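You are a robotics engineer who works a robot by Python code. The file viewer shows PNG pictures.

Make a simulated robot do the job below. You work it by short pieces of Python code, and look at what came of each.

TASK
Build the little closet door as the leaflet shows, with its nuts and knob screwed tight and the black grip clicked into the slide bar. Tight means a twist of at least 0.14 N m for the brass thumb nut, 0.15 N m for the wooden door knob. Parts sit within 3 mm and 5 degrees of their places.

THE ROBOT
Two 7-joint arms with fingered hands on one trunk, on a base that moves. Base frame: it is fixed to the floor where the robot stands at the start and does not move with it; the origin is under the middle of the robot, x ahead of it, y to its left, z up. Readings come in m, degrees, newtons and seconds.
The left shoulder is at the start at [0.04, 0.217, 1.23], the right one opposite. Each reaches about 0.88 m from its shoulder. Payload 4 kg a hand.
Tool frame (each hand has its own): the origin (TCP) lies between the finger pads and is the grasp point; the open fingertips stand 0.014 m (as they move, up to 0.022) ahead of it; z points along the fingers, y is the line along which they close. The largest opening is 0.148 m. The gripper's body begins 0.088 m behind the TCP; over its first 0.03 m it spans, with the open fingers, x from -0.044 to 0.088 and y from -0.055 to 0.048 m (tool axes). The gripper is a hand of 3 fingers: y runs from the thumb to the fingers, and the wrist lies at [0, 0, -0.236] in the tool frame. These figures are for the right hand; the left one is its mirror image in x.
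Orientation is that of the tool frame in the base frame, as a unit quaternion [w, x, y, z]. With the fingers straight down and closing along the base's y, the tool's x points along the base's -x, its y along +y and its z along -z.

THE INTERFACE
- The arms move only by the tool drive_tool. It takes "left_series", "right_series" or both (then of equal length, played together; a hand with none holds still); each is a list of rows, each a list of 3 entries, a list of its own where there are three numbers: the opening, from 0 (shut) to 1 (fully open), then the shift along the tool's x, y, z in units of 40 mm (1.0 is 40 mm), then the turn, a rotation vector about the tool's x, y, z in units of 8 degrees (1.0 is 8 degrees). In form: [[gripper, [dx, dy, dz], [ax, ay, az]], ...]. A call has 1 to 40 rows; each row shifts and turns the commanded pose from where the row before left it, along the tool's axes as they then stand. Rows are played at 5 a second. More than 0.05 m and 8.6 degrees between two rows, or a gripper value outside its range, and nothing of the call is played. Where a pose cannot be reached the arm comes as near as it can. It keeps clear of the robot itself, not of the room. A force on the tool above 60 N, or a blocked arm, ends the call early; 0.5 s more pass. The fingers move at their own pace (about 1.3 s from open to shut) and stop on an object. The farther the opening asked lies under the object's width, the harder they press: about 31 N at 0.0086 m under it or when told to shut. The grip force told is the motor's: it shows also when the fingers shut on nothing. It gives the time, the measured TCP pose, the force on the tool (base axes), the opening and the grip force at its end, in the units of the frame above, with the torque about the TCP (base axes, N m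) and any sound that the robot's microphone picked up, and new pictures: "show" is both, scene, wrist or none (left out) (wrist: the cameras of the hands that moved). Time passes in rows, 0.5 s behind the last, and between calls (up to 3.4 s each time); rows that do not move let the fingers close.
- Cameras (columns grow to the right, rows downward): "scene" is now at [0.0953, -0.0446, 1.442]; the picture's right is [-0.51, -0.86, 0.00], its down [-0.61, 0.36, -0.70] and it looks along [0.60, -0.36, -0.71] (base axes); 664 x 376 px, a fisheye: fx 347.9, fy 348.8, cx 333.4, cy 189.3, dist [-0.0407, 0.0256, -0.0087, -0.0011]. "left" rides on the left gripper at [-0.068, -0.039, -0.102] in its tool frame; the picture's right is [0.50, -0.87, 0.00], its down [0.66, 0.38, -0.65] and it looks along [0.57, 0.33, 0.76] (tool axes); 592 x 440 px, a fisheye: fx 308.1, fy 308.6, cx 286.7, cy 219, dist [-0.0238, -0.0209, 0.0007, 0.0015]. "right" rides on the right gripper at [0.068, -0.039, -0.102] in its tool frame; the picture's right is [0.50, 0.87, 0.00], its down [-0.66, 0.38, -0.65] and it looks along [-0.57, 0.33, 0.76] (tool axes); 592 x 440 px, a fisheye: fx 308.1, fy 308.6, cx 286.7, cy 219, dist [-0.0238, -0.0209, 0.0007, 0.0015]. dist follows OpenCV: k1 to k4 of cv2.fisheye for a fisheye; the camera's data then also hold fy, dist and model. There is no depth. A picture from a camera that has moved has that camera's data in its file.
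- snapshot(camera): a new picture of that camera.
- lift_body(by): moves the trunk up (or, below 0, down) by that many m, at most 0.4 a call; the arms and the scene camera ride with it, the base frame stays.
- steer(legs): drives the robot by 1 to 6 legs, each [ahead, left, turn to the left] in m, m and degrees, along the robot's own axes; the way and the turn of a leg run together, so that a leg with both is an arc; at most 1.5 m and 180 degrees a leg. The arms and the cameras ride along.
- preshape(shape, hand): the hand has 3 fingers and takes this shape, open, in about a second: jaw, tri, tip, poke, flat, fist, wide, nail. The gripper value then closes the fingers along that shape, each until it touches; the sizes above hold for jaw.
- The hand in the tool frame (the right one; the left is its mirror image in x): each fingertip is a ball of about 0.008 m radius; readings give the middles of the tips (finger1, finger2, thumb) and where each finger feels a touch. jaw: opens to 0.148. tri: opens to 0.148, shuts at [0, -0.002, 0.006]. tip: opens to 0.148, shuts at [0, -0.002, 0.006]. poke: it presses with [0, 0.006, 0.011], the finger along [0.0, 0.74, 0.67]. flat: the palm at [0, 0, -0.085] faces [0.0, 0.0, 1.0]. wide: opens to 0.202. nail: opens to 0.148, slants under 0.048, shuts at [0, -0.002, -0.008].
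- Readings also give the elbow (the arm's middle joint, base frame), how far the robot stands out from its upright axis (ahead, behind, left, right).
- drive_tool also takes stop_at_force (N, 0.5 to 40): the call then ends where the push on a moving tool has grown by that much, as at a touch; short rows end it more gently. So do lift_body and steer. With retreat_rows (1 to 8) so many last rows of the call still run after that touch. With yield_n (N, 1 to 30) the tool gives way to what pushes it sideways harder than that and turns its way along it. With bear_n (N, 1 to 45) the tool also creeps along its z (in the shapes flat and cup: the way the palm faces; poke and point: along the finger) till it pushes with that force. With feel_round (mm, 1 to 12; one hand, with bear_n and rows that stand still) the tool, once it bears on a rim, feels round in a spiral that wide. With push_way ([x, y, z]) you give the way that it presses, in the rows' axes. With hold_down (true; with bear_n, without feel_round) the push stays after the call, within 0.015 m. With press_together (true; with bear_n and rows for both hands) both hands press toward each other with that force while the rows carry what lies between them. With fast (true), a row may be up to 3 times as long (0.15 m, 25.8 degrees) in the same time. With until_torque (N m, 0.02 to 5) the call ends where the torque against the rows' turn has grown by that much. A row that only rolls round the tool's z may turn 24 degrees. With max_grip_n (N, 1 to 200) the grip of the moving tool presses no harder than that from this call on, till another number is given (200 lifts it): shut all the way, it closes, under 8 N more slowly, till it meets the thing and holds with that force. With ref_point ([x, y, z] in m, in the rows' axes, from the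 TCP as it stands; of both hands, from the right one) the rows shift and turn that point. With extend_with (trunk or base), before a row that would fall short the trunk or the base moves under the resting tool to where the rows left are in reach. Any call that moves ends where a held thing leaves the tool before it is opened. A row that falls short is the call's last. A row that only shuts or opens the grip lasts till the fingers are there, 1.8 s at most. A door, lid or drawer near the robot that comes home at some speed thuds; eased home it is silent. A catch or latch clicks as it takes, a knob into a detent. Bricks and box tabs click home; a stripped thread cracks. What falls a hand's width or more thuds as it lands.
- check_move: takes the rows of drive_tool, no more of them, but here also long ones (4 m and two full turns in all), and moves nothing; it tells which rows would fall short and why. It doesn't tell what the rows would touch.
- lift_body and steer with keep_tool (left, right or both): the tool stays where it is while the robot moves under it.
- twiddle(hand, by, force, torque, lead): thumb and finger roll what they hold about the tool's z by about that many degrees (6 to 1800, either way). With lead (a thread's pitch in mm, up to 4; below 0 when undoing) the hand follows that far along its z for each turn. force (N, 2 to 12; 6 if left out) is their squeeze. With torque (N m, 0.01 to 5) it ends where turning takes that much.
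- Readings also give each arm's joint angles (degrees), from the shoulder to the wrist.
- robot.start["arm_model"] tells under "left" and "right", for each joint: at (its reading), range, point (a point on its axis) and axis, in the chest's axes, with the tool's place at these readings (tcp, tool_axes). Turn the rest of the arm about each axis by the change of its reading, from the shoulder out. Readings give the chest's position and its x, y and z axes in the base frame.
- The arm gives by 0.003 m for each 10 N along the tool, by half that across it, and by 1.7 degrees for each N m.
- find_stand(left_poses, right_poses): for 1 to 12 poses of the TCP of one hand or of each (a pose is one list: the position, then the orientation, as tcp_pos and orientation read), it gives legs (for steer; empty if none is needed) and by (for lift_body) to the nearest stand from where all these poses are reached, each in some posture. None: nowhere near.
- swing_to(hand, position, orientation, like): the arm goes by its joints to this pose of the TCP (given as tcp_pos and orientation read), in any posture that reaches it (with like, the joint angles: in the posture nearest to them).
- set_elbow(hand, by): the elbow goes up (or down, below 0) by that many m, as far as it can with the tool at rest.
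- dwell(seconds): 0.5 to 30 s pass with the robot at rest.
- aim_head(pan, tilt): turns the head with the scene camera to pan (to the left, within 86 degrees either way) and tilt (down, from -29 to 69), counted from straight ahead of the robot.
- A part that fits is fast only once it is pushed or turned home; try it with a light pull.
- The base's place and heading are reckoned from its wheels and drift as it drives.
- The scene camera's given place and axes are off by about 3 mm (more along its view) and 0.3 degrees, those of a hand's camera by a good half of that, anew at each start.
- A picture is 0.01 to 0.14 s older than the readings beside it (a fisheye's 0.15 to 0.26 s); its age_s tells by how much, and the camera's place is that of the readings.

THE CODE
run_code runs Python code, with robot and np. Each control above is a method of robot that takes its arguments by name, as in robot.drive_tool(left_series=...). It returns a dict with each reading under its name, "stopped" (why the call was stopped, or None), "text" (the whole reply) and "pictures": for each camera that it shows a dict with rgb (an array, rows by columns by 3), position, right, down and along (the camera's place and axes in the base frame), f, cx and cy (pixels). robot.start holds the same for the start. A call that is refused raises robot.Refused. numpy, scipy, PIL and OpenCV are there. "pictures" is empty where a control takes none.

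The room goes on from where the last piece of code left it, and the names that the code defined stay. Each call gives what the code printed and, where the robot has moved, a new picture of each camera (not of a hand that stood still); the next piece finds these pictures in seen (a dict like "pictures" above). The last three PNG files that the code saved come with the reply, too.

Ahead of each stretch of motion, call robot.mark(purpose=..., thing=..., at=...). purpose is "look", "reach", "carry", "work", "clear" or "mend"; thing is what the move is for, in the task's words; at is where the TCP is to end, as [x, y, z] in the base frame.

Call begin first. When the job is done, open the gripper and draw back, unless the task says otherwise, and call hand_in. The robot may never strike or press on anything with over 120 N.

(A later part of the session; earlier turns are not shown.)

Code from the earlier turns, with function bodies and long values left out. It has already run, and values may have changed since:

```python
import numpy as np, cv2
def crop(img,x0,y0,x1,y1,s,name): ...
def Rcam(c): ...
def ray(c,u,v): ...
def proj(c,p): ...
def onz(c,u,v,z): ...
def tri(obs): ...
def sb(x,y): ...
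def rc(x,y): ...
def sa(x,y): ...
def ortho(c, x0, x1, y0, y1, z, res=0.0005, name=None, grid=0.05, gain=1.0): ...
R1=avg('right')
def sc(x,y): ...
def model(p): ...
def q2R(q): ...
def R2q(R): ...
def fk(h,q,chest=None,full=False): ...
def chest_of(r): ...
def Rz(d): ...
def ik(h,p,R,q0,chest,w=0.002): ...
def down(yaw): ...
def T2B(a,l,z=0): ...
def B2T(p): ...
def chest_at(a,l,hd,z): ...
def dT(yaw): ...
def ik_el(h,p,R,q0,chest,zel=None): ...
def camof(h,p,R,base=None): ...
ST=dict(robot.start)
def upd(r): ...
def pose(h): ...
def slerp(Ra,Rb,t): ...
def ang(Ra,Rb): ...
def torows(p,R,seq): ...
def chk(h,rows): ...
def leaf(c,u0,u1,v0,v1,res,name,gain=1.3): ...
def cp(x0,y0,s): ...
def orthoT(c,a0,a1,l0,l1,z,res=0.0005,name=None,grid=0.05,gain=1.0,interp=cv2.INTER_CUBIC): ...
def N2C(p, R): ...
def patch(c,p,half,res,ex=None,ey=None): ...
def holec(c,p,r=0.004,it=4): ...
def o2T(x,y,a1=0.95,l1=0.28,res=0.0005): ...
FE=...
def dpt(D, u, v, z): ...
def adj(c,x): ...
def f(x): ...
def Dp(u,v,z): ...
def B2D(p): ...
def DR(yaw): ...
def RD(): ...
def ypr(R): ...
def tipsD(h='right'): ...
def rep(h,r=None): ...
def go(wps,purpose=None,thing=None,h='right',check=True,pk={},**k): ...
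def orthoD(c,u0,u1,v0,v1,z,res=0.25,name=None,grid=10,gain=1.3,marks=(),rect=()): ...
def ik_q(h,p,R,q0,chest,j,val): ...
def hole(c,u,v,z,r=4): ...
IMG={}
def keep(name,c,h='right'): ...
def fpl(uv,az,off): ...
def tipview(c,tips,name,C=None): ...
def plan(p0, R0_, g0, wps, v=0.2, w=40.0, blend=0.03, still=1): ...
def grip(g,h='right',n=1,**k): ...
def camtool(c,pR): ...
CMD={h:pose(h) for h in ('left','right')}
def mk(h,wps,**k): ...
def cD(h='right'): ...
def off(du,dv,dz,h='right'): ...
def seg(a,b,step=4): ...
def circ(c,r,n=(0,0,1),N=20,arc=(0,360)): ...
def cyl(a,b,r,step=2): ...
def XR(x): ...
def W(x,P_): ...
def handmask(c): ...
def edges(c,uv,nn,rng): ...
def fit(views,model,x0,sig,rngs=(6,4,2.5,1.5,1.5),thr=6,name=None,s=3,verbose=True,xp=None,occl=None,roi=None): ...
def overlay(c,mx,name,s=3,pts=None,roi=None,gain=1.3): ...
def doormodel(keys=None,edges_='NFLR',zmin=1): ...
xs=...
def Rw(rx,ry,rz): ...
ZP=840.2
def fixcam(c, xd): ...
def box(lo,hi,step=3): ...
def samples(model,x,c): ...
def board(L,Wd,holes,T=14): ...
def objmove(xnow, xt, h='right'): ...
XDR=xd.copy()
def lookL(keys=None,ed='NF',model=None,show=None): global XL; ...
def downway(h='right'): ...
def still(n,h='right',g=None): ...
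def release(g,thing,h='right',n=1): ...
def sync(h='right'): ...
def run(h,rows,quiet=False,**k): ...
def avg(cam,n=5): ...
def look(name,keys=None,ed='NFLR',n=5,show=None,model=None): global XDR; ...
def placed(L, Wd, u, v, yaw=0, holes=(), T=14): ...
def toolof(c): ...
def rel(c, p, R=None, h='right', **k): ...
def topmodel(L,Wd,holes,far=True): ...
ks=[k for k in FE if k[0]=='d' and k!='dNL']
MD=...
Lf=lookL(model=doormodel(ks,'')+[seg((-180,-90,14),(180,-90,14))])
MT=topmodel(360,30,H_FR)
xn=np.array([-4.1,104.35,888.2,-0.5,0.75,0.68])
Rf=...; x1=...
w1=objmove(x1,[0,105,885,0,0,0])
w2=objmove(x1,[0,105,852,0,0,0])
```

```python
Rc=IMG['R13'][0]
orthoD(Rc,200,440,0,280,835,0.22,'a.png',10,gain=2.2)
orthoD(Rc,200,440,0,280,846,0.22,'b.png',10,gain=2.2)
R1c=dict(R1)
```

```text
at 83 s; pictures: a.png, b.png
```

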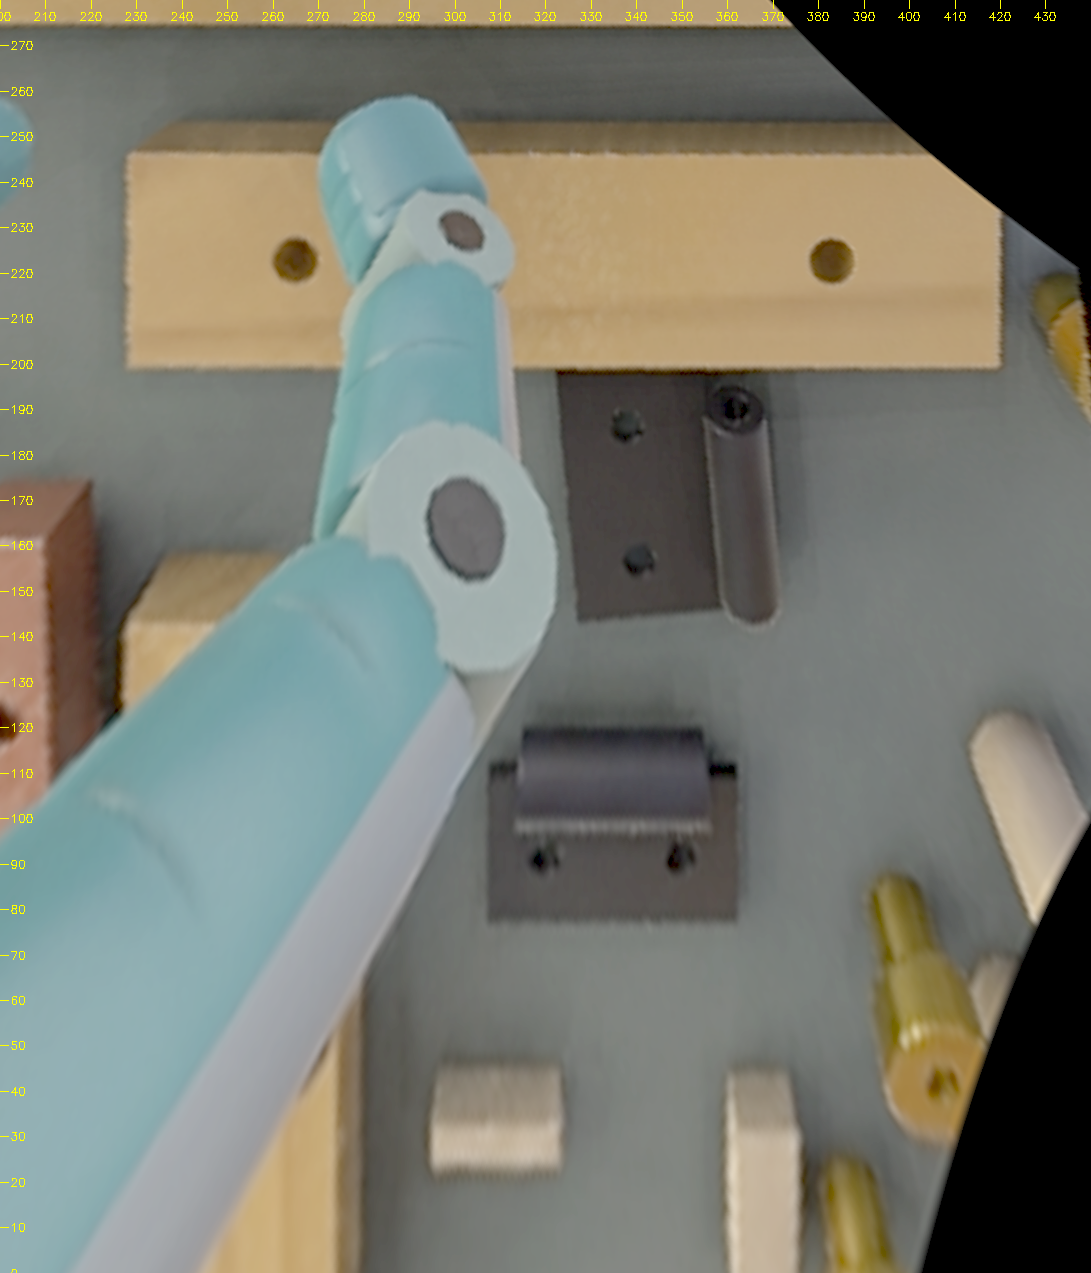

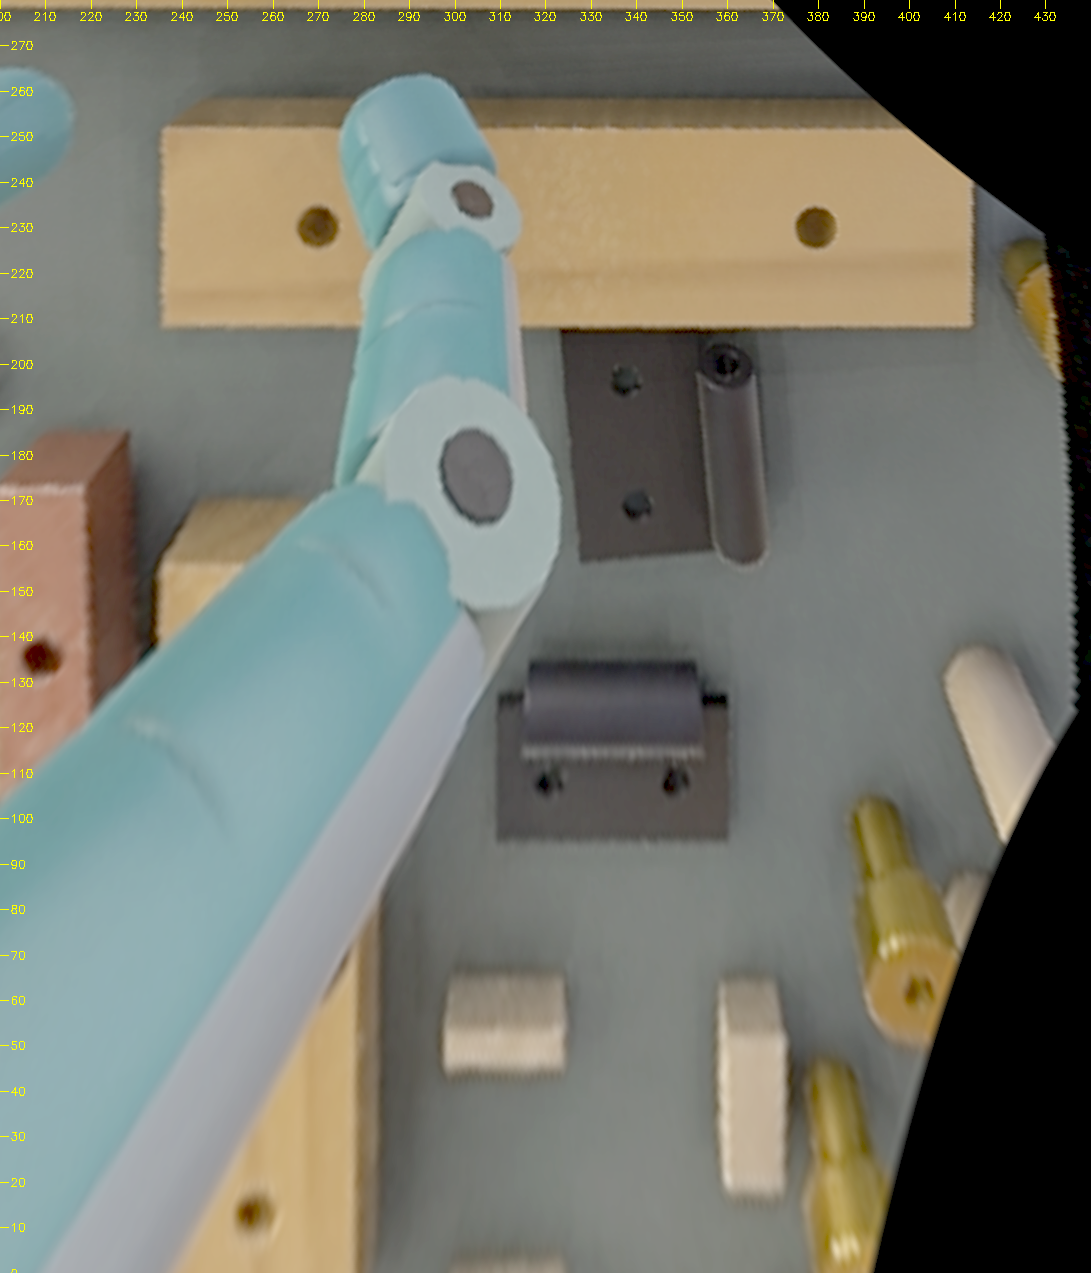

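```python
def chkpath(wps,h='right',**k):
    p,R=CMD[h]; rows=torows(p,R,[(w['p'],w['R'],0.4) for w in wps]); print(robot.check_move(**{h+'_series':rows})['text'].split('\n')[0])
def wp(u,v,z,yaw,**k): return dict(p=Dp(u,v,z),R=DR(yaw),**k)
base=[wp(5,95,900,90),wp(150,170,920,0),wp(312,243,900,-80)]
chkpath(base+[wp(312,243,848,-90)])
chkpath(base+[wp(312,243,848,-90),wp(312,243,900,-90),wp(145,10,890,0),wp(145,10,855,0)])
chkpath(base+[wp(312,243,848,-90),wp(312,243,900,-90),wp(-170,10,890,0),wp(-170,10,855,0)])
chkpath([wp(5,95,900,90),wp(245,65,900,0),wp(245,65,848,0),wp(245,65,900,0),wp(-170,0,890,0),wp(-170,0,855,0)])
chkpath([wp(5,95,900,90),wp(245,65,900,0),wp(245,65,848,0),wp(245,65,900,0),wp(0,0,900,90),wp(-145,0,890,180),wp(-145,0,855,180)])
```

```text
every row is in reach
every row is in reach
every row is in reach
every row is in reach
every row is in reach
at 83 s; pictures: scene
```

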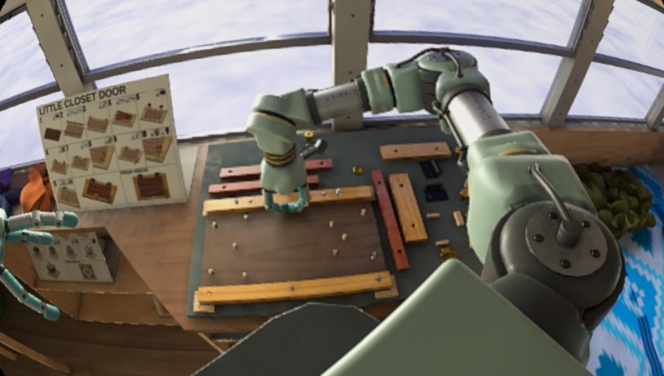

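```python
sync(); release(0.36,'back rail')
go([dict(p=off(0,0,42),v=0.1),wp(235,66,905,0,g=0.485),wp(250,65,882,0,v=0.08)],'reach','first stile',pk=dict(v=0.2,blend=0.015,still=3))
Rc=keep('R18',avg('right'))
H_ST=[(-55,4.4),(55,4.4)]; M_ST=board(180,45,H_ST)
xs=fit(Rc,topmodel(180,45,H_ST),[257,65,846,0,0,90.3],[3,3,1.5,.3,.3,1],rngs=(8,6,4,2.5,1.5))
H_B=[(-90,4.4),(90,4.4)]
xb=fit(Rc,topmodel(256,22,H_B),[211,44,846,0,0,91.4],[3,3,1.5,.3,.3,1],rngs=(8,6,4,2.5,1.5))
overlay(Rc,[(topmodel(180,45,H_ST),xs),(topmodel(256,22,H_B),xb)],'a.png')
print(B2D(toolof(Rc)[0]),tipsD())
Lf=lookL(model=doormodel(ks,'')+[seg((-180,-90,14),(180,-90,14))])
x2=fit([Lf],topmodel(360,30,[]),[0,105,854.2,0,0,0],[.2,.2,3,1,1,.1],rngs=(3,2,1.5),name='b.png')
```

```text
Traceback (most recent call last):
  File "code60", line 3, in <module>
    go([dict(p=off(0,0,42),v=0.1),wp(235,66,905,0,g=0.485),wp(250,65,882,0,v=0.08)],'reach','first stile',pk=dict(v=0.2,blend=0.015,still=3))
                                                           ~~^^^^^^^^^^^^^^^^^^^^^
TypeError: wp() got multiple values for argument 'v'
at 84 s; pictures: scene, right
```

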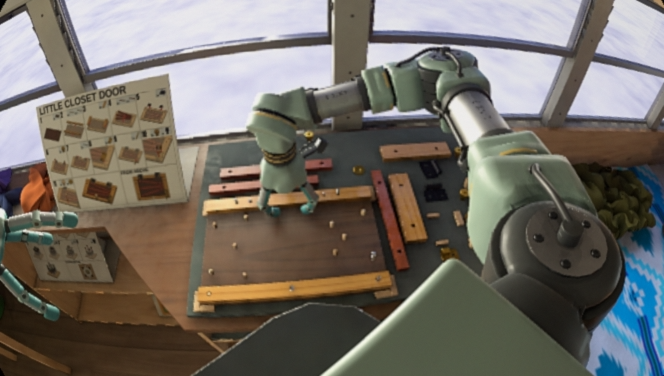

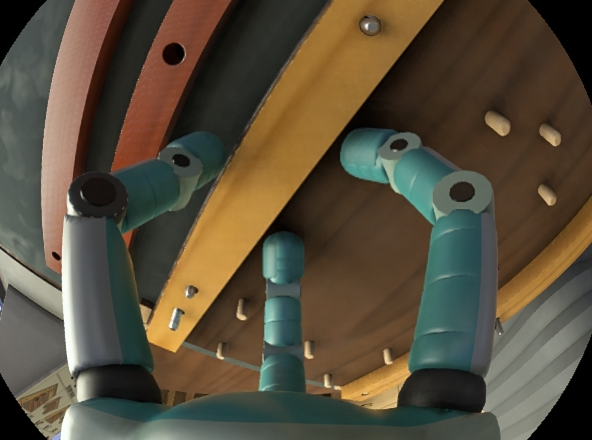

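```python
def wp(U,V,Z,yaw,**k): return dict(p=Dp(U,V,Z),R=DR(yaw),**k)
go([dict(p=off(0,0,42),v=0.1),wp(235,66,905,0,g=0.485),wp(250,65,882,0,v=0.08)],'reach','first stile',pk=dict(v=0.2,blend=0.015,still=3))
Rc=keep('R18',avg('right'))
H_ST=[(-55,4.4),(55,4.4)]; M_ST=board(180,45,H_ST)
xs=fit(Rc,topmodel(180,45,H_ST),[257,65,846,0,0,90.3],[3,3,1.5,.3,.3,1],rngs=(8,6,4,2.5,1.5))
H_B=[(-90,4.4),(90,4.4)]
xb=fit(Rc,topmodel(256,22,H_B),[211,44,846,0,0,91.4],[3,3,1.5,.3,.3,1],rngs=(8,6,4,2.5,1.5))
overlay(Rc,[(topmodel(180,45,H_ST),xs),(topmodel(256,22,H_B),xb)],'a.png')
print(B2D(toolof(Rc)[0]),tipsD())
Lf=lookL(model=doormodel(ks,'')+[seg((-180,-90,14),(180,-90,14))])
x2=fit([Lf],topmodel(360,30,[]),[0,105,854.2,0,0,0],[.2,.2,3,1,1,.1],rngs=(3,2,1.5),name='b.png')
```

```text
right t=89.0 D=[249.3  64.  879.9] yaw=-0.04 lean=[ 0.05 -0.34] gap=71.5 gf=0.1 Fuvz=[-0.4 -0.1 -0.5] Muvz=[-0.01 -0.    0.02] q=[60, 88, -83, 119, -126, 84, 133] elz=1.22
   tips [[38.5, 21.9, 5.5], [-38.4, 22.1, 6.4], [0.0, -44.1, 6.1]]
  | right_mean force: [0.21, 0.16, -0.02]
fit [254.02  64.11 844.66  -0.4   -0.46  89.47] sd [0.06 0.08 0.18 0.24 0.14 0.06] n 162 med 0.24
fit [207.86  42.34 844.26  -0.65  -0.59  91.04] sd [0.21 0.23 0.36 0.27 0.22 0.13] n 119 med 0.37
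[250.151   64.7779 880.4952] [[227.3907  25.5067 874.611 ]
 [227.2485 102.4001 873.2539]
 [293.4197  63.9538 873.8361]]
fit [  0.63  -1.16 839.44  -0.26  -0.06   0.19] sd [0.8  0.41 1.04 0.2  0.16 0.06] n 162 med 0.11
fit [  0.07 104.91 854.3    1.82   0.03   0.  ] sd [0.19 0.19 0.2  0.43 0.09 0.09] n 209 med 0.1
at 89 s; pictures: scene, right, a.png, b.png
```

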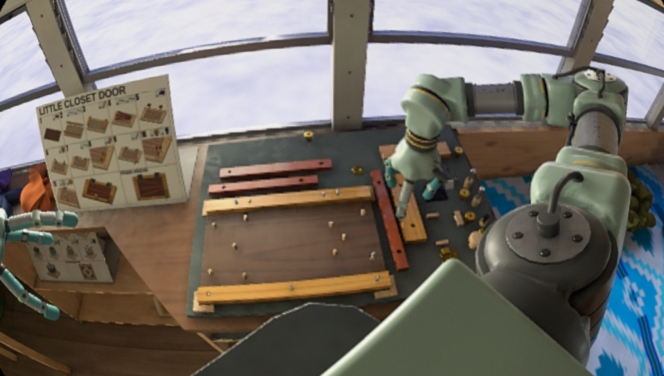

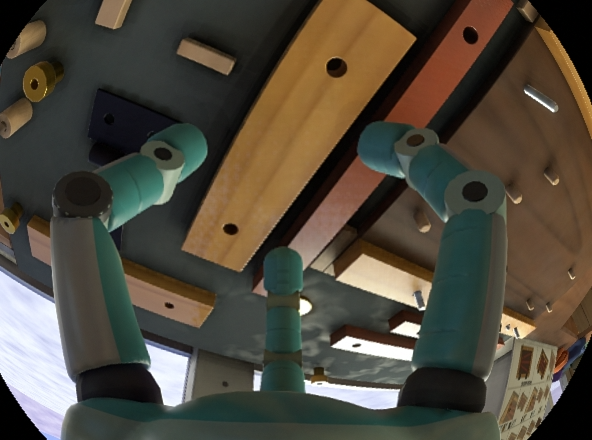

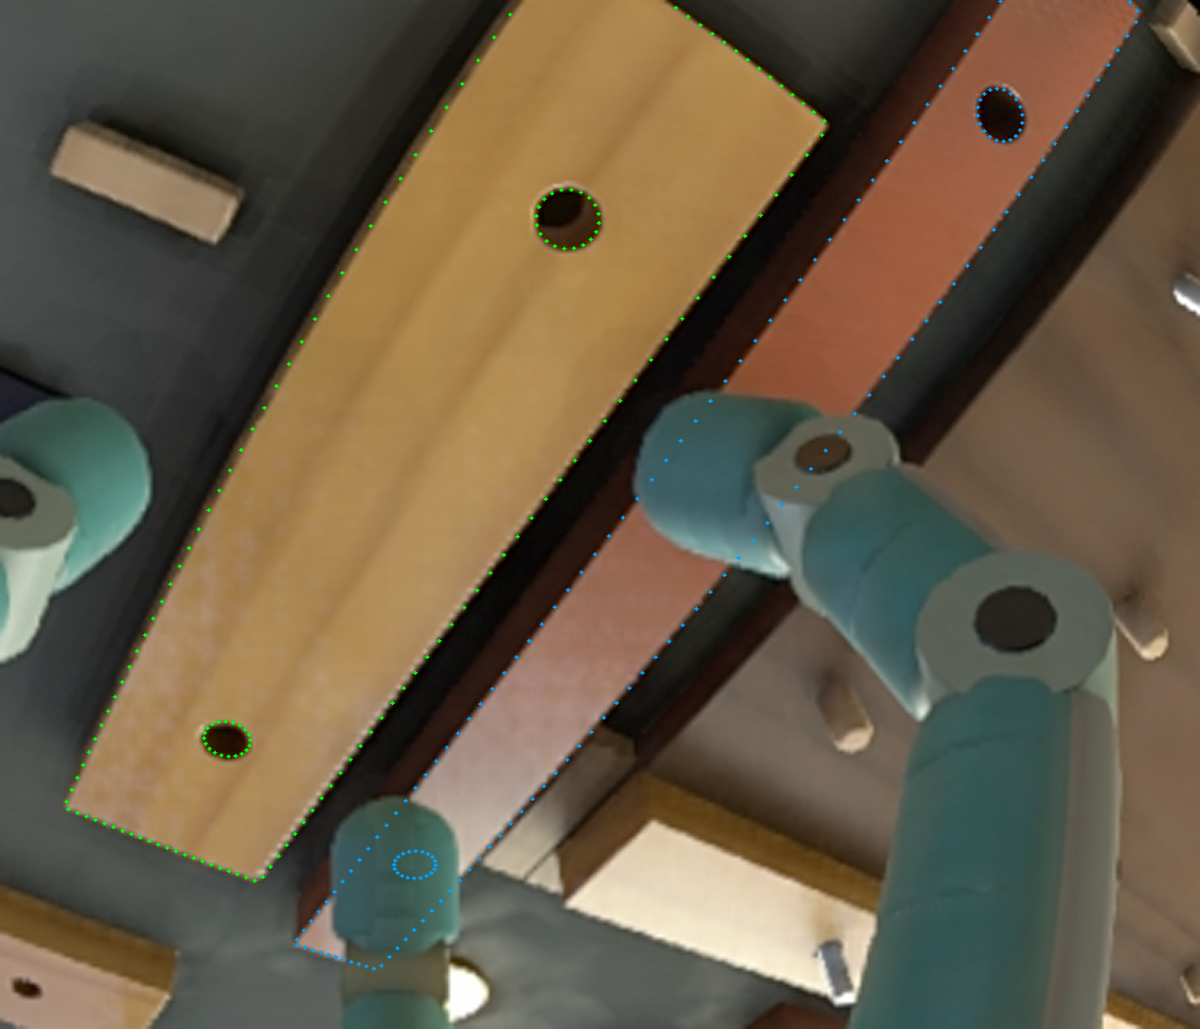

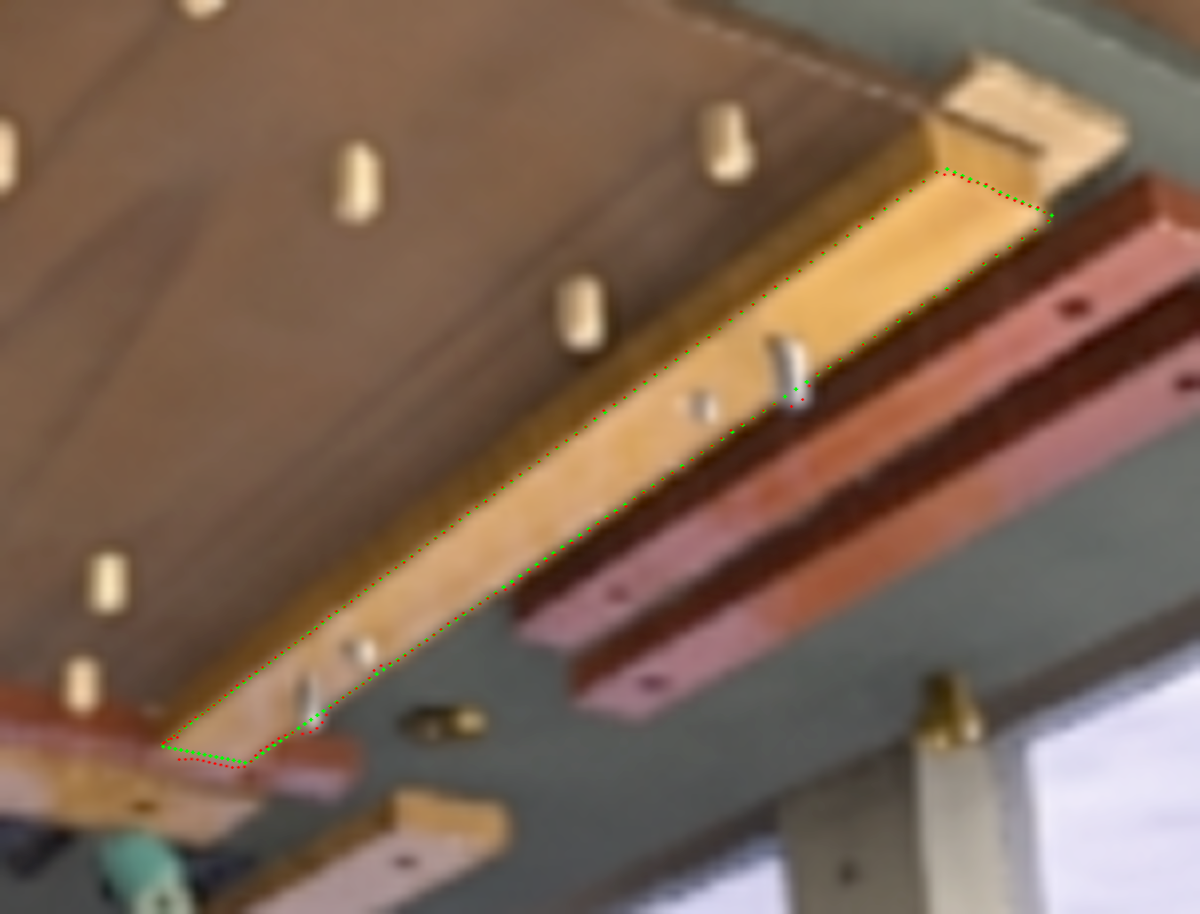

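```python
MD2=doormodel(['dRF','d1R','dmR','d2R','sRN','d1L','dmL'],'R')+[seg((-180,120,14),(180,120,14)),seg((180,90,14),(180,120,14),2),seg((-180,90,14),(180,90,14))]
xd=fit(Rc,MD2,[-2,0,ZP,0,0,0],[2,2,1.5,.25,.25,.35],rngs=(6,4,2.5,1.5,1.5))
w1=rel(Rc,Dp(247.4,64,868),DR(0)); w2=rel(Rc,Dp(247.4,64,846),DR(0))
go([w1,w2],'reach','first stile',pk=dict(v=0.02,still=0,blend=0.003),stop_at_force=2)
```

```text
fit [ -1.2   -0.71 840.35  -0.25  -0.27   0.02] sd [0.15 0.16 0.32 0.1  0.09 0.07] n 219 med 0.16
right t=91.1 D=[245.7  64.7 860.8] yaw=-0.04 lean=[ 0.02 -0.11] gap=71.6 gf=0.0 Fuvz=[ 0.7 -0.  -0.1] Muvz=[ 0.01 -0.01 -0.04] q=[58, 87, -84, 118, -127, 81, 136] elz=1.21
   tips [[38.5, 21.9, 5.5], [-38.4, 22.1, 6.4], [0.0, -44.1, 6.1]]
  STOPPED: stopped in row 8 (right hand): the force on the tool changed by as much as was asked; the commanded pose now lies on the row's line, as far along as the tool got
  | stopped in row 8 (right hand): the force on the tool changed by as much as was asked; the commanded pose now lies on the row's line, as far along as the tool got
at 91 s; pictures: scene, right
```

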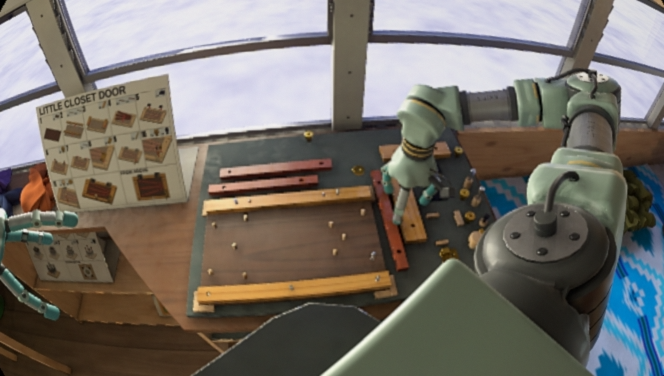

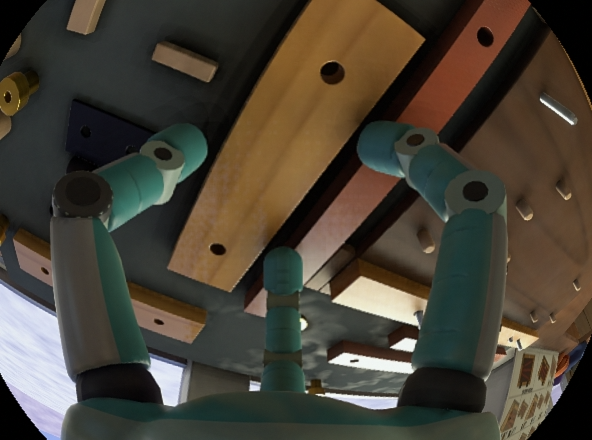

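```python
sync()
go([dict(p=off(3,0,-2.5)),dict(p=off(10,0,-4.5))],'reach','first stile',pk=dict(v=0.012,still=1,blend=0.001))
Rc=keep('R19',avg('right',3))
xs=fit(Rc,topmodel(180,45,H_ST),[260,64,845,0,0,89.5],[5,3,1.5,.3,.3,2],rngs=(12,8,6,4,2.5,1.5))
xb=fit(Rc,topmodel(256,22,H_B),[208,42,845,0,0,91.0],[3,3,1.5,.3,.3,1],rngs=(8,6,4,2.5,1.5)); print(B2D(toolof(Rc)[0]))
```

```text
right t=92.7 D=[255.6  62.7 858.5] yaw=-0.04 lean=[ 0.02 -0.11] gap=71.7 gf=0.1 Fuvz=[-1.   0.   1.5] Muvz=[ 0.02  0.02 -0.01] q=[57, 88, -84, 117, -127, 79, 135] elz=1.21
   tips [[38.5, 21.9, 5.5], [-38.4, 22.1, 6.4], [0.0, -44.1, 6.1]]
  | right_touch: [[0.038, 0.0183, 0.0119], [-0.0386, 0.0186, 0.0124], -]
fit [260.33  65.07 844.84  -0.44  -0.22  90.46] sd [0.06 0.08 0.15 0.23 0.12 0.06] n 155 med 0.33
fit [207.22  43.1  844.31  -0.73  -0.54  90.88] sd [0.23 0.23 0.31 0.24 0.2  0.15] n 128 med 0.27
[256.874   65.9647 858.0023]
at 93 s; pictures: scene, right
```

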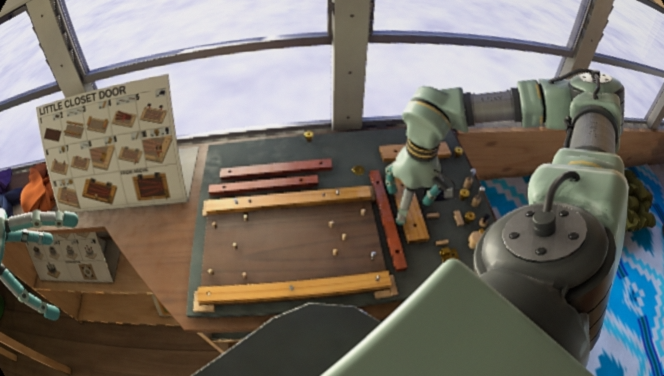

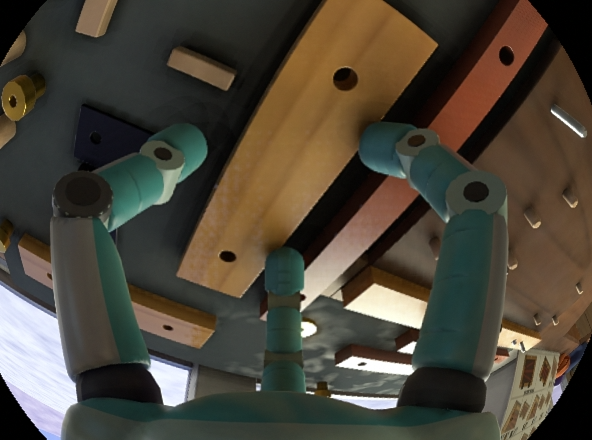

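```python
go([dict(p=off(-1,0,2)),dict(p=off(-4.5,0,0.5))],'reach','first stile',pk=dict(v=0.012,still=0,blend=0.001),quiet=True)
go([dict(p=off(0,0,-14))],pk=dict(v=0.016,still=0),stop_at_force=2.5)
```

```text
right t=95.7 D=[252.8  64.8 846.2] yaw=-0.04 lean=[ 0.02 -0.11] gap=71.5 gf=0.1 Fuvz=[-0.1  0.1 -0.1] Muvz=[-0.    0.01  0.  ] q=[56, 86, -84, 116, -128, 78, 136] elz=1.20
   tips [[38.5, 21.9, 5.5], [-38.4, 22.1, 6.4], [0.0, -44.1, 6.1]]
  STOPPED: stopped in row 6 (right hand): the force on the tool changed by as much as was asked; the commanded pose now lies on the row's line, as far along as the tool got
  | stopped in row 6 (right hand): the force on the tool changed by as much as was asked; the commanded pose now lies on the row's line, as far along as the tool got
at 96 s; pictures: scene, right
```

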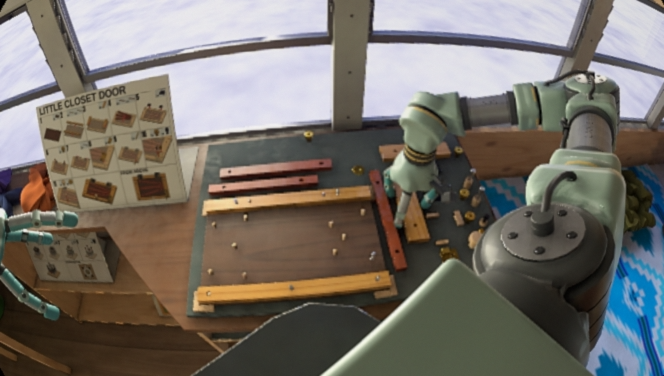

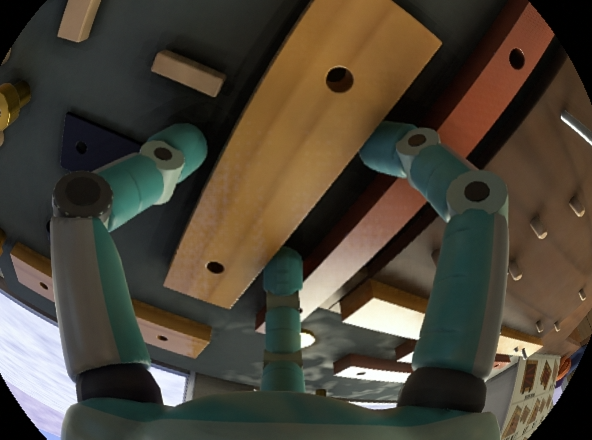

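```python
def shut(n=8,N=20,shift=None,h='right'):
    rows=[[0.0,[0,0,0],[0,0,0]] for i in range(n)]
    if shift is not None:
        for i in (1,2,3): rows[i][1]=[float(x)/40/3 for x in shift]
    return run(h,rows,max_grip_n=N)
shut(8,20,(0,3,0))
if ST['right_grasp_force']>15:
    go([dict(p=off(0,0,12),v=0.03)],'carry','first stile',pk=dict(still=3))
    Rc=keep('R20',avg('right')); t=B2D(toolof(Rc)[0])
    xs=fit(Rc,topmodel(180,45,H_ST),np.r_[t+[11,0,0],0,0,90],[3,3,3,5,3,2],rngs=(10,8,6,4,2.5,1.5),name='a.png'); print(t)
```

```text
right t=97.9 D=[250.   64.6 846.8] yaw=0.07 lean=[0.1  0.13] gap=49.4 gf=20.1 Fuvz=[0.3 0.3 0.4] Muvz=[ 0.01 -0.03  0.  ] q=[56, 86, -84, 116, -128, 78, 137] elz=1.20
   tips [[12.2, 16.1, 0.4], [-13.3, 15.9, 1.1], [-0.6, -38.4, 5.8]]
  | right_mean force: [0.26, 0.05, 0.6]
  | right_touch: [[0.0123, 0.0108, 0.0047], [-0.0117, 0.0115, 0.0026], [-0.0007, -0.0329, 0.0052]]
right t=99.0 D=[250.2  65.3 859.6] yaw=0.07 lean=[0. 0.] gap=49.4 gf=19.6 Fuvz=[0.8 0.4 0.3] Muvz=[ 0.01 -0.01  0.01] q=[57, 87, -83, 117, -127, 80, 136] elz=1.21
   tips [[12.2, 16.1, 0.4], [-13.3, 15.9, 1.1], [-0.6, -38.4, 5.8]]
  | right_mean force: [-0.02, -0.01, -0.64]
  | right_touch: [[0.0117, 0.0112, 0.0044], [-0.0119, 0.0111, 0.003], [-0.0002, -0.0329, 0.0049]]
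fit [260.55  65.36 858.09   0.86  -0.28  89.72] sd [0.05 0.08 0.15 0.44 0.11 0.05] n 143 med 0.28
[249.6555  66.1027 859.3965]
at 99 s; pictures: scene, right, a.png
```

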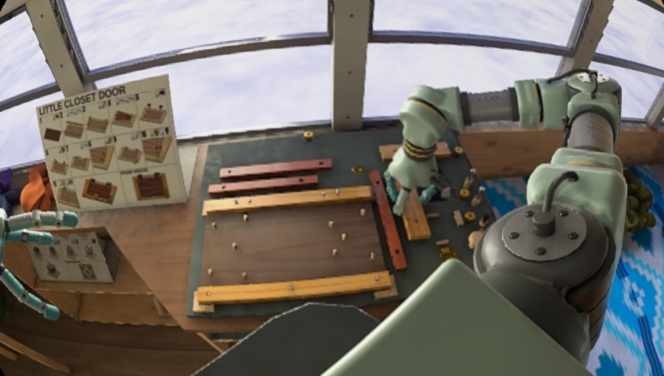

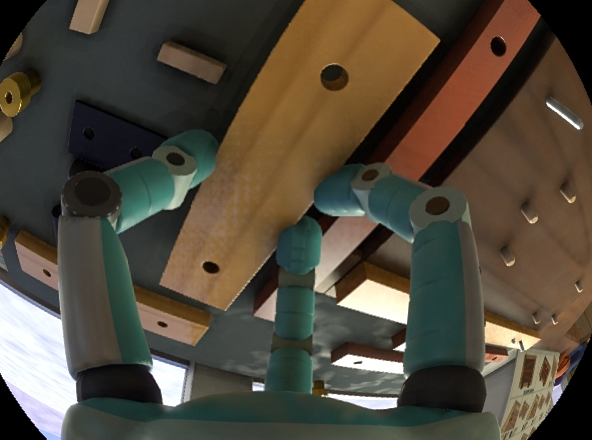

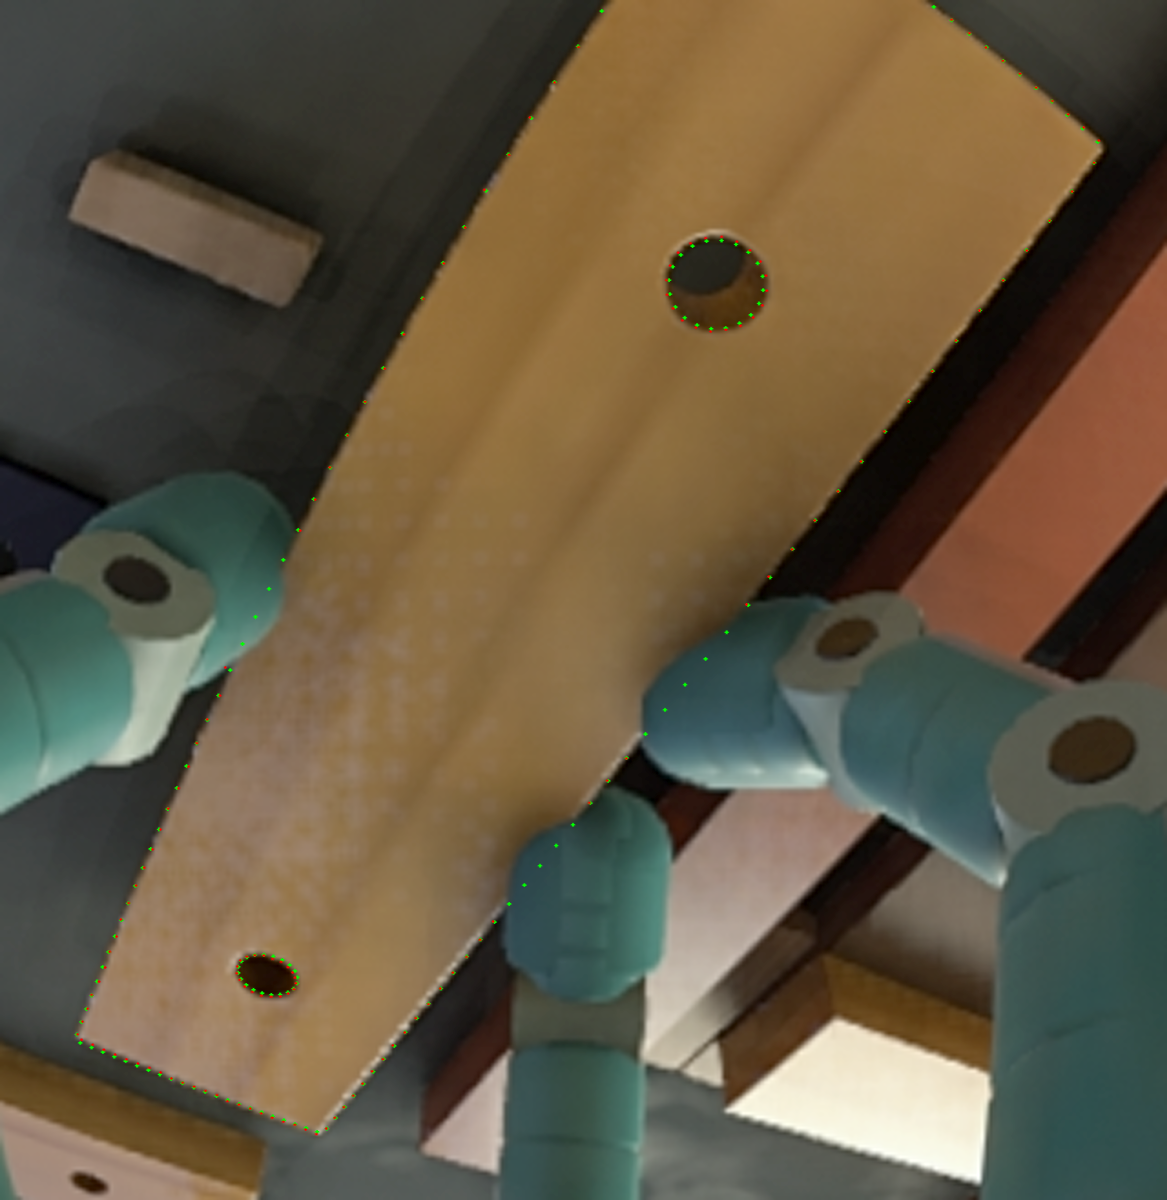

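```python
xn=xs.copy(); xn[3]=0.5
w0=objmove(xn,[250,58,892,0,0,90]); w1=objmove(xn,[160,2,892,0,0,90]); w2=objmove(xn,[157.5,0,886,0,0,90]); w0['v']=0.07; w2['v']=0.03
go([w0,w1,w2],'carry','first stile',pk=dict(v=0.11,blend=0.015,still=5))
MFRp=[seg((-180,120,14),(180,120,14)),seg((-180,90,14),(180,90,14)),cyl((110,105,15),(110,105,26),3),cyl((-110,105,15),(-110,105,26),3)]
MNRp=[seg((-180,-120,14),(180,-120,14)),seg((-180,-90,14),(180,-90,14)),cyl((0,-105,15),(0,-105,25),3),cyl((157.5,-105,15),(157.5,-105,25),3)]
MD=doormodel(['d1R','dmR','d2R','d1L','dmL','d2L','dLF','dLN'],'')+MFRp+MNRp
Rf=look('R21',model=MD)
x1=fit([Rf],topmodel(180,45,H_ST),[157.5,0,886,0,0,90],[3,3,2,2,3,2],rngs=(8,6,4,3,2,1.5))
overlay(Rf,[(topmodel(180,45,H_ST),x1),(MD,[0,0,ZP,0,0,0])],'a.png',roi=(100,0,592,380))
```

```text
right t=102.1 D=[146.9  -1.7 888.1] yaw=0.52 lean=[ 0.47 -0.05] gap=49.4 gf=19.9 Fuvz=[-0.9 -0.7  0.5] Muvz=[ 0.03  0.02 -0.05] q=[59, 74, -79, 133, -139, 99, 153] elz=1.18
   tips [[12.2, 16.1, 0.4], [-11.9, 15.6, 0.7], [-0.6, -38.4, 5.8]]
  | right_mean force: [-0.04, 0.24, -0.65]
  | right_touch: [[0.0126, 0.0105, 0.004], [-0.0124, 0.0114, 0.0038], [0.0003, -0.033, 0.0049]]
fit [ -1.17   0.87 840.96  -0.87   0.     0.3 ] sd [0.22 0.07 0.17 0.11 0.08 0.04] n 257 med 0.35
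fit [157.83  -4.01 885.73   0.2   -1.04  90.01] sd [0.05 0.08 0.16 0.48 0.12 0.05] n 142 med 0.35
at 102 s; pictures: scene, right, a.png
```

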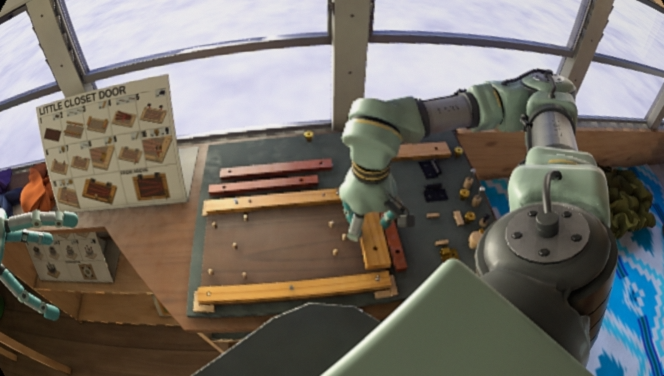

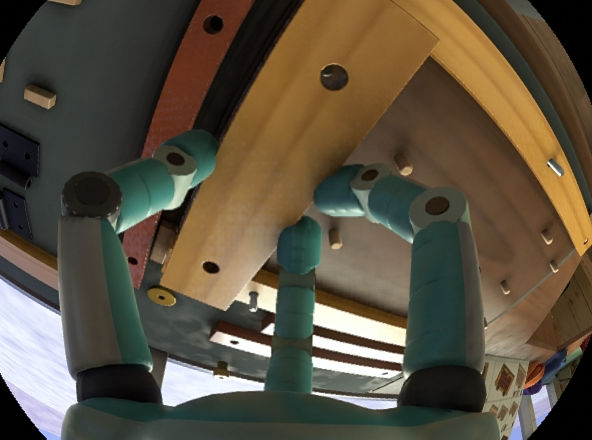

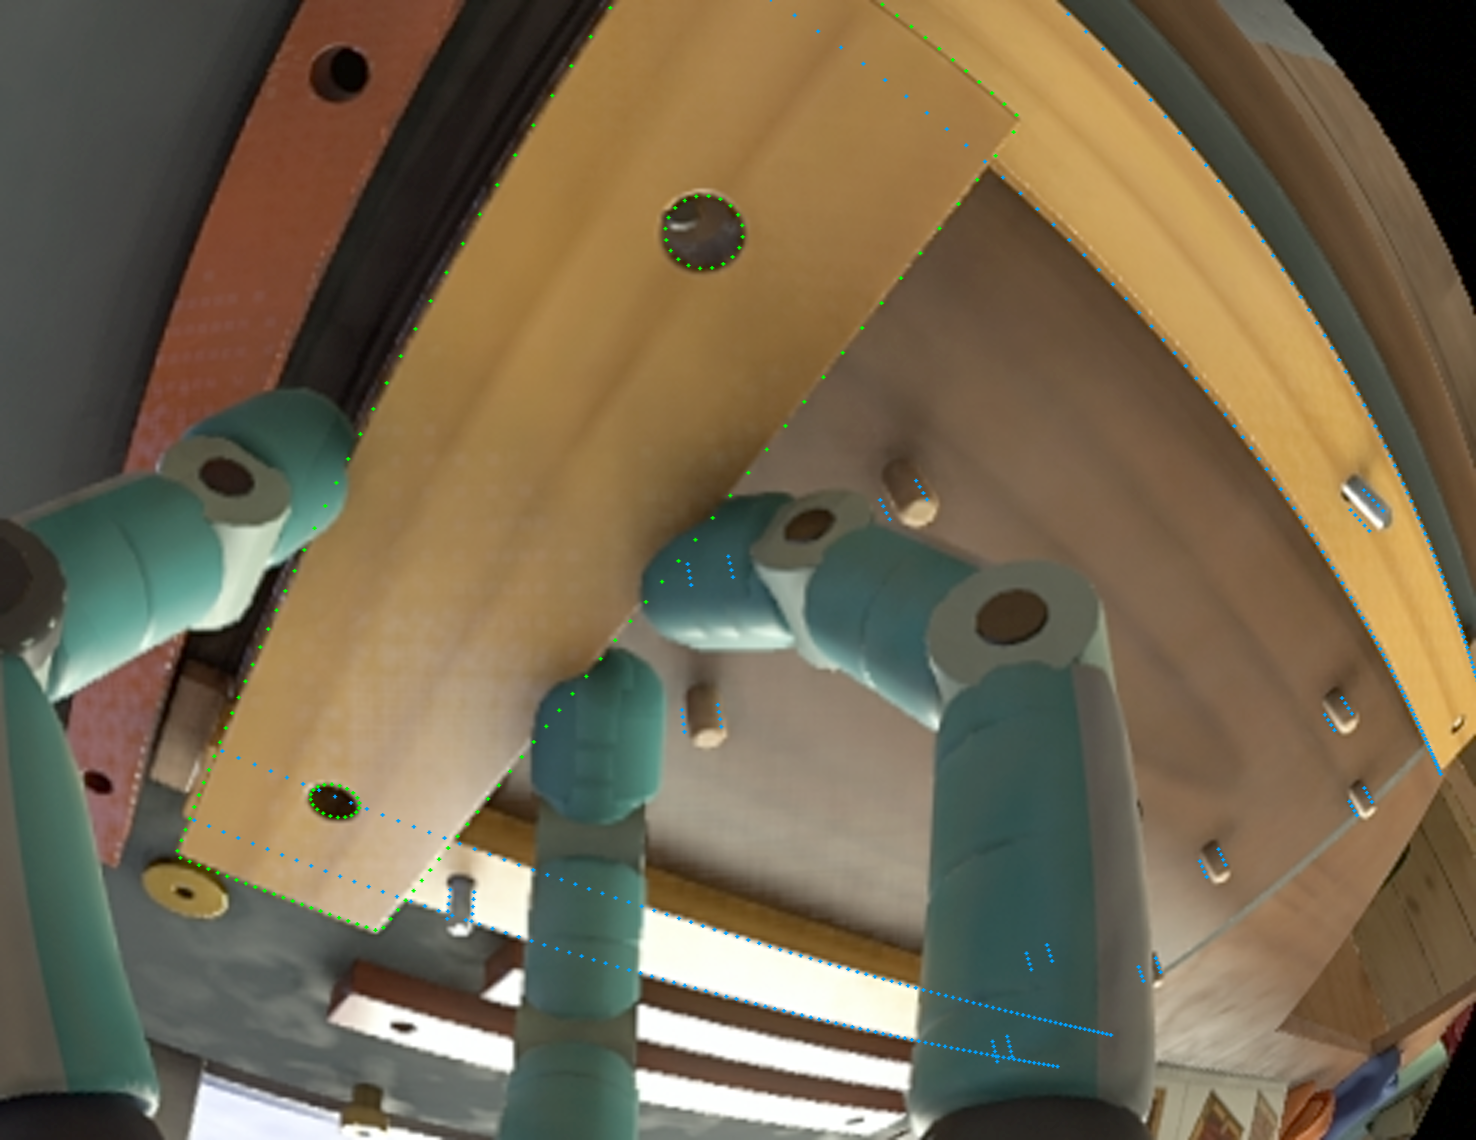

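```python
MFRp=[box((-180,90,0),(180,120,14),8),cyl((110,105,15),(110,105,26),3,1),cyl((-110,105,15),(-110,105,26),3,1)]
MNRp=[box((-180,-120,0),(180,-90,14),8),cyl((0,-105,15),(0,-105,25),3,1),cyl((157.5,-105,15),(157.5,-105,25),3,1)]
def dowels(keys): return [cyl((*FE[k][:2],1),(*FE[k][:2],10),4,1) for k in keys]
def look(name,model,n=5,show=None,x0=None):
    global XDR
    c=keep(name,avg('right',n)); return refix(c,model,show,x0)
def refix(c,model,show=None,x0=None):
    global XDR
    xp=[0,0,ZP,0,0,0]
    XDR=fit(c,model,xp if x0 is None else x0,[2,2,1.5,.15,.15,.25],rngs=(6,4,2.5,1.5,1.5),name=show,xp=xp)
    return fixcam(c,XDR)
c=IMG['R21'][0]
Rf0=refix(c,dowels(['d1R','d2R','d2L','dLN','dmL'])+MFRp[1:2]+MNRp[1:2]+[seg((-180,-120,14),(100,-120,14),8)])
MD=dowels(['d1R','dmR','d2R','d1L','dmL','d2L','dLF','dLN'])+MFRp+MNRp
Rf=refix(c,MD,x0=XDR)
x1=fit([Rf],topmodel(180,45,H_ST),[157.5,-2,886,0,0,90],[3,3,2,2,3,2],rngs=(8,6,4,3,2,1.5))
overlay(Rf,[(topmodel(180,45,H_ST),x1),(MD,[0,0,ZP,0,0,0]),([circ((157.5,-55,28),2)],[0,0,ZP,0,0,0])],'a.png',roi=(100,0,592,380))
```

```text
fit [ -0.6   -0.55 838.83   0.03   0.07   0.11] sd [0.14 0.1  0.48 0.14 0.13 0.05] n 153 med 0.26
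fit [ -0.11  -0.42 840.3    0.11   0.01   0.23] sd [0.11 0.06 0.16 0.09 0.08 0.04] n 285 med 0.32
fit [156.77  -1.76 886.45   0.31  -0.08  90.07] sd [0.05 0.07 0.16 0.47 0.12 0.05] n 142 med 0.34
at 102 s; pictures: a.png
```

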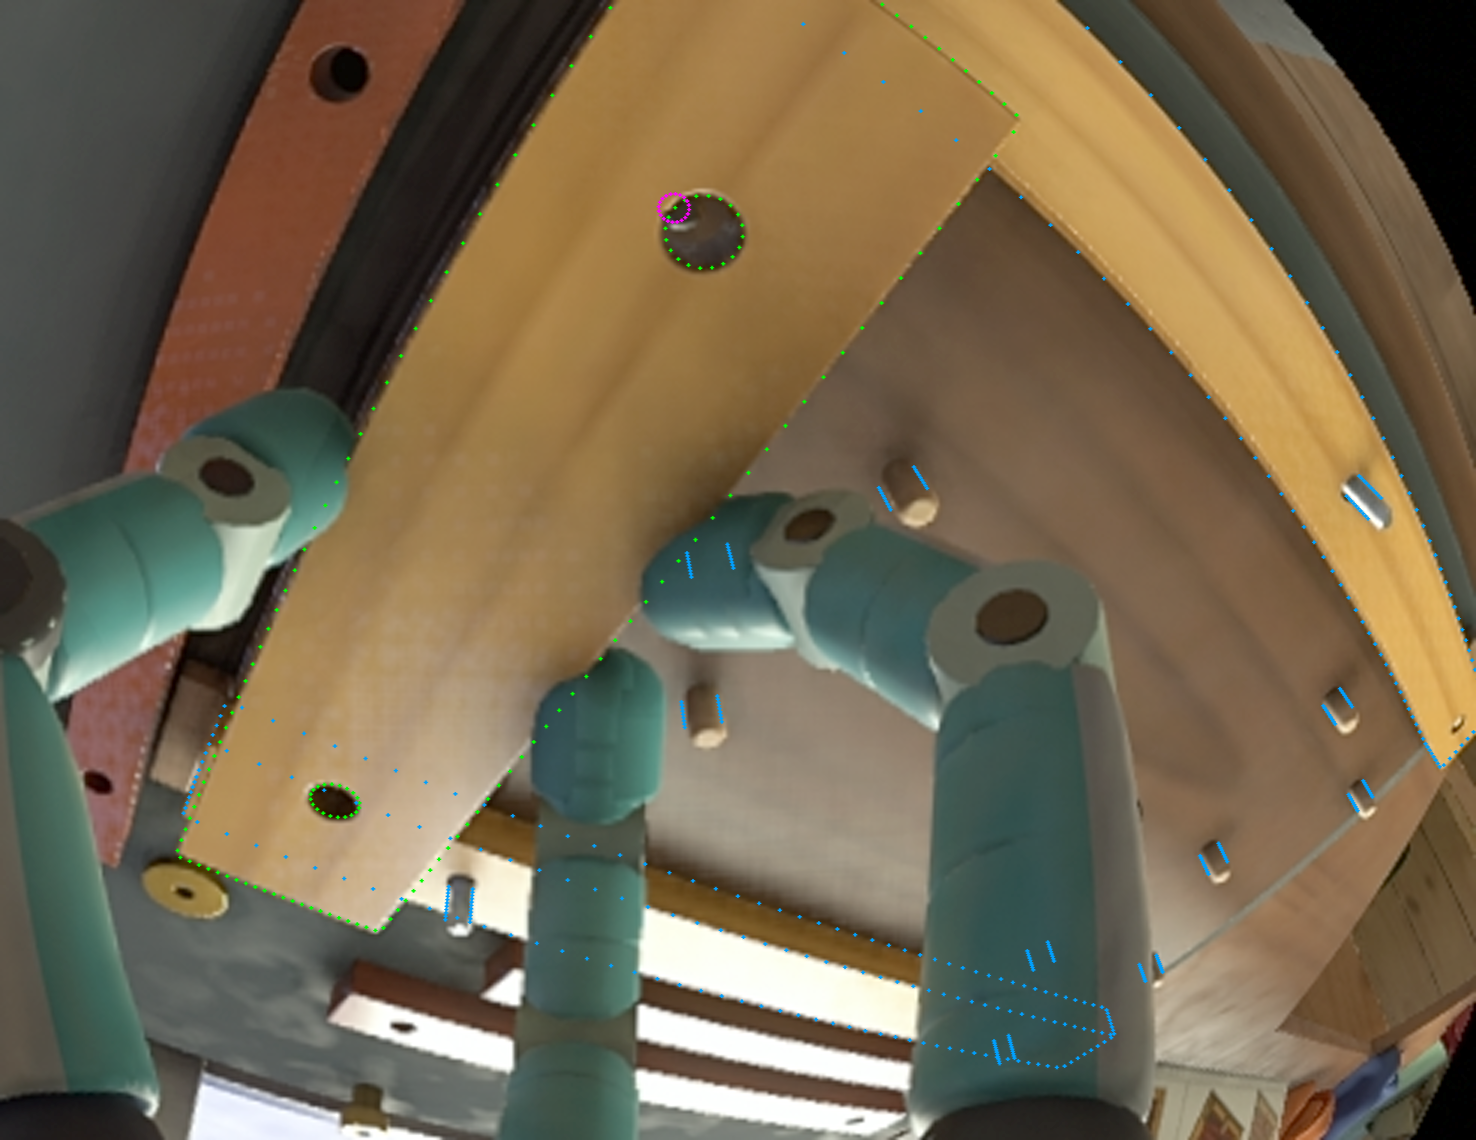

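```python
def lower(x1,xt,z1,z2,thing,F=4,v=0.018):
    a=np.array(xt,float); a[2]=z1; b=a.copy(); b[2]=z2
    w1=objmove(x1,a); w2=objmove(x1,b); w1['v']=0.006; w2['v']=v
    return go([w1,w2],'carry',thing,pk=dict(blend=0.0005,still=0),stop_at_force=F)
r=lower(x1,[157.5,0,0,0,0,90],884,851,'first stile')
```

```text
right t=105.0 D=[145.7  -0.4 862. ] yaw=0.52 lean=[ 0.47 -0.05] gap=49.4 gf=19.8 Fuvz=[-1.1 -0.2 -1.4] Muvz=[ 0.03  0.02 -0.03] q=[58, 73, -82, 130, -140, 95, 154] elz=1.17
   tips [[11.1, 16.1, 0.5], [-10.8, 15.6, 1.4], [-0.6, -38.4, 5.8]]
  STOPPED: stopped in row 12 (right hand): the force on the tool changed by as much as was asked; the commanded pose now lies on the row's line, as far along as the tool got
  | right_touch: [[0.0106, 0.0116, 0.0046], [-0.0114, 0.0107, 0.0038], [0.0001, -0.0329, 0.0058]]
  | stopped in row 12 (right hand): the force on the tool changed by as much as was asked; the commanded pose now lies on the row's line, as far along as the tool got
at 105 s; pictures: scene, right
```

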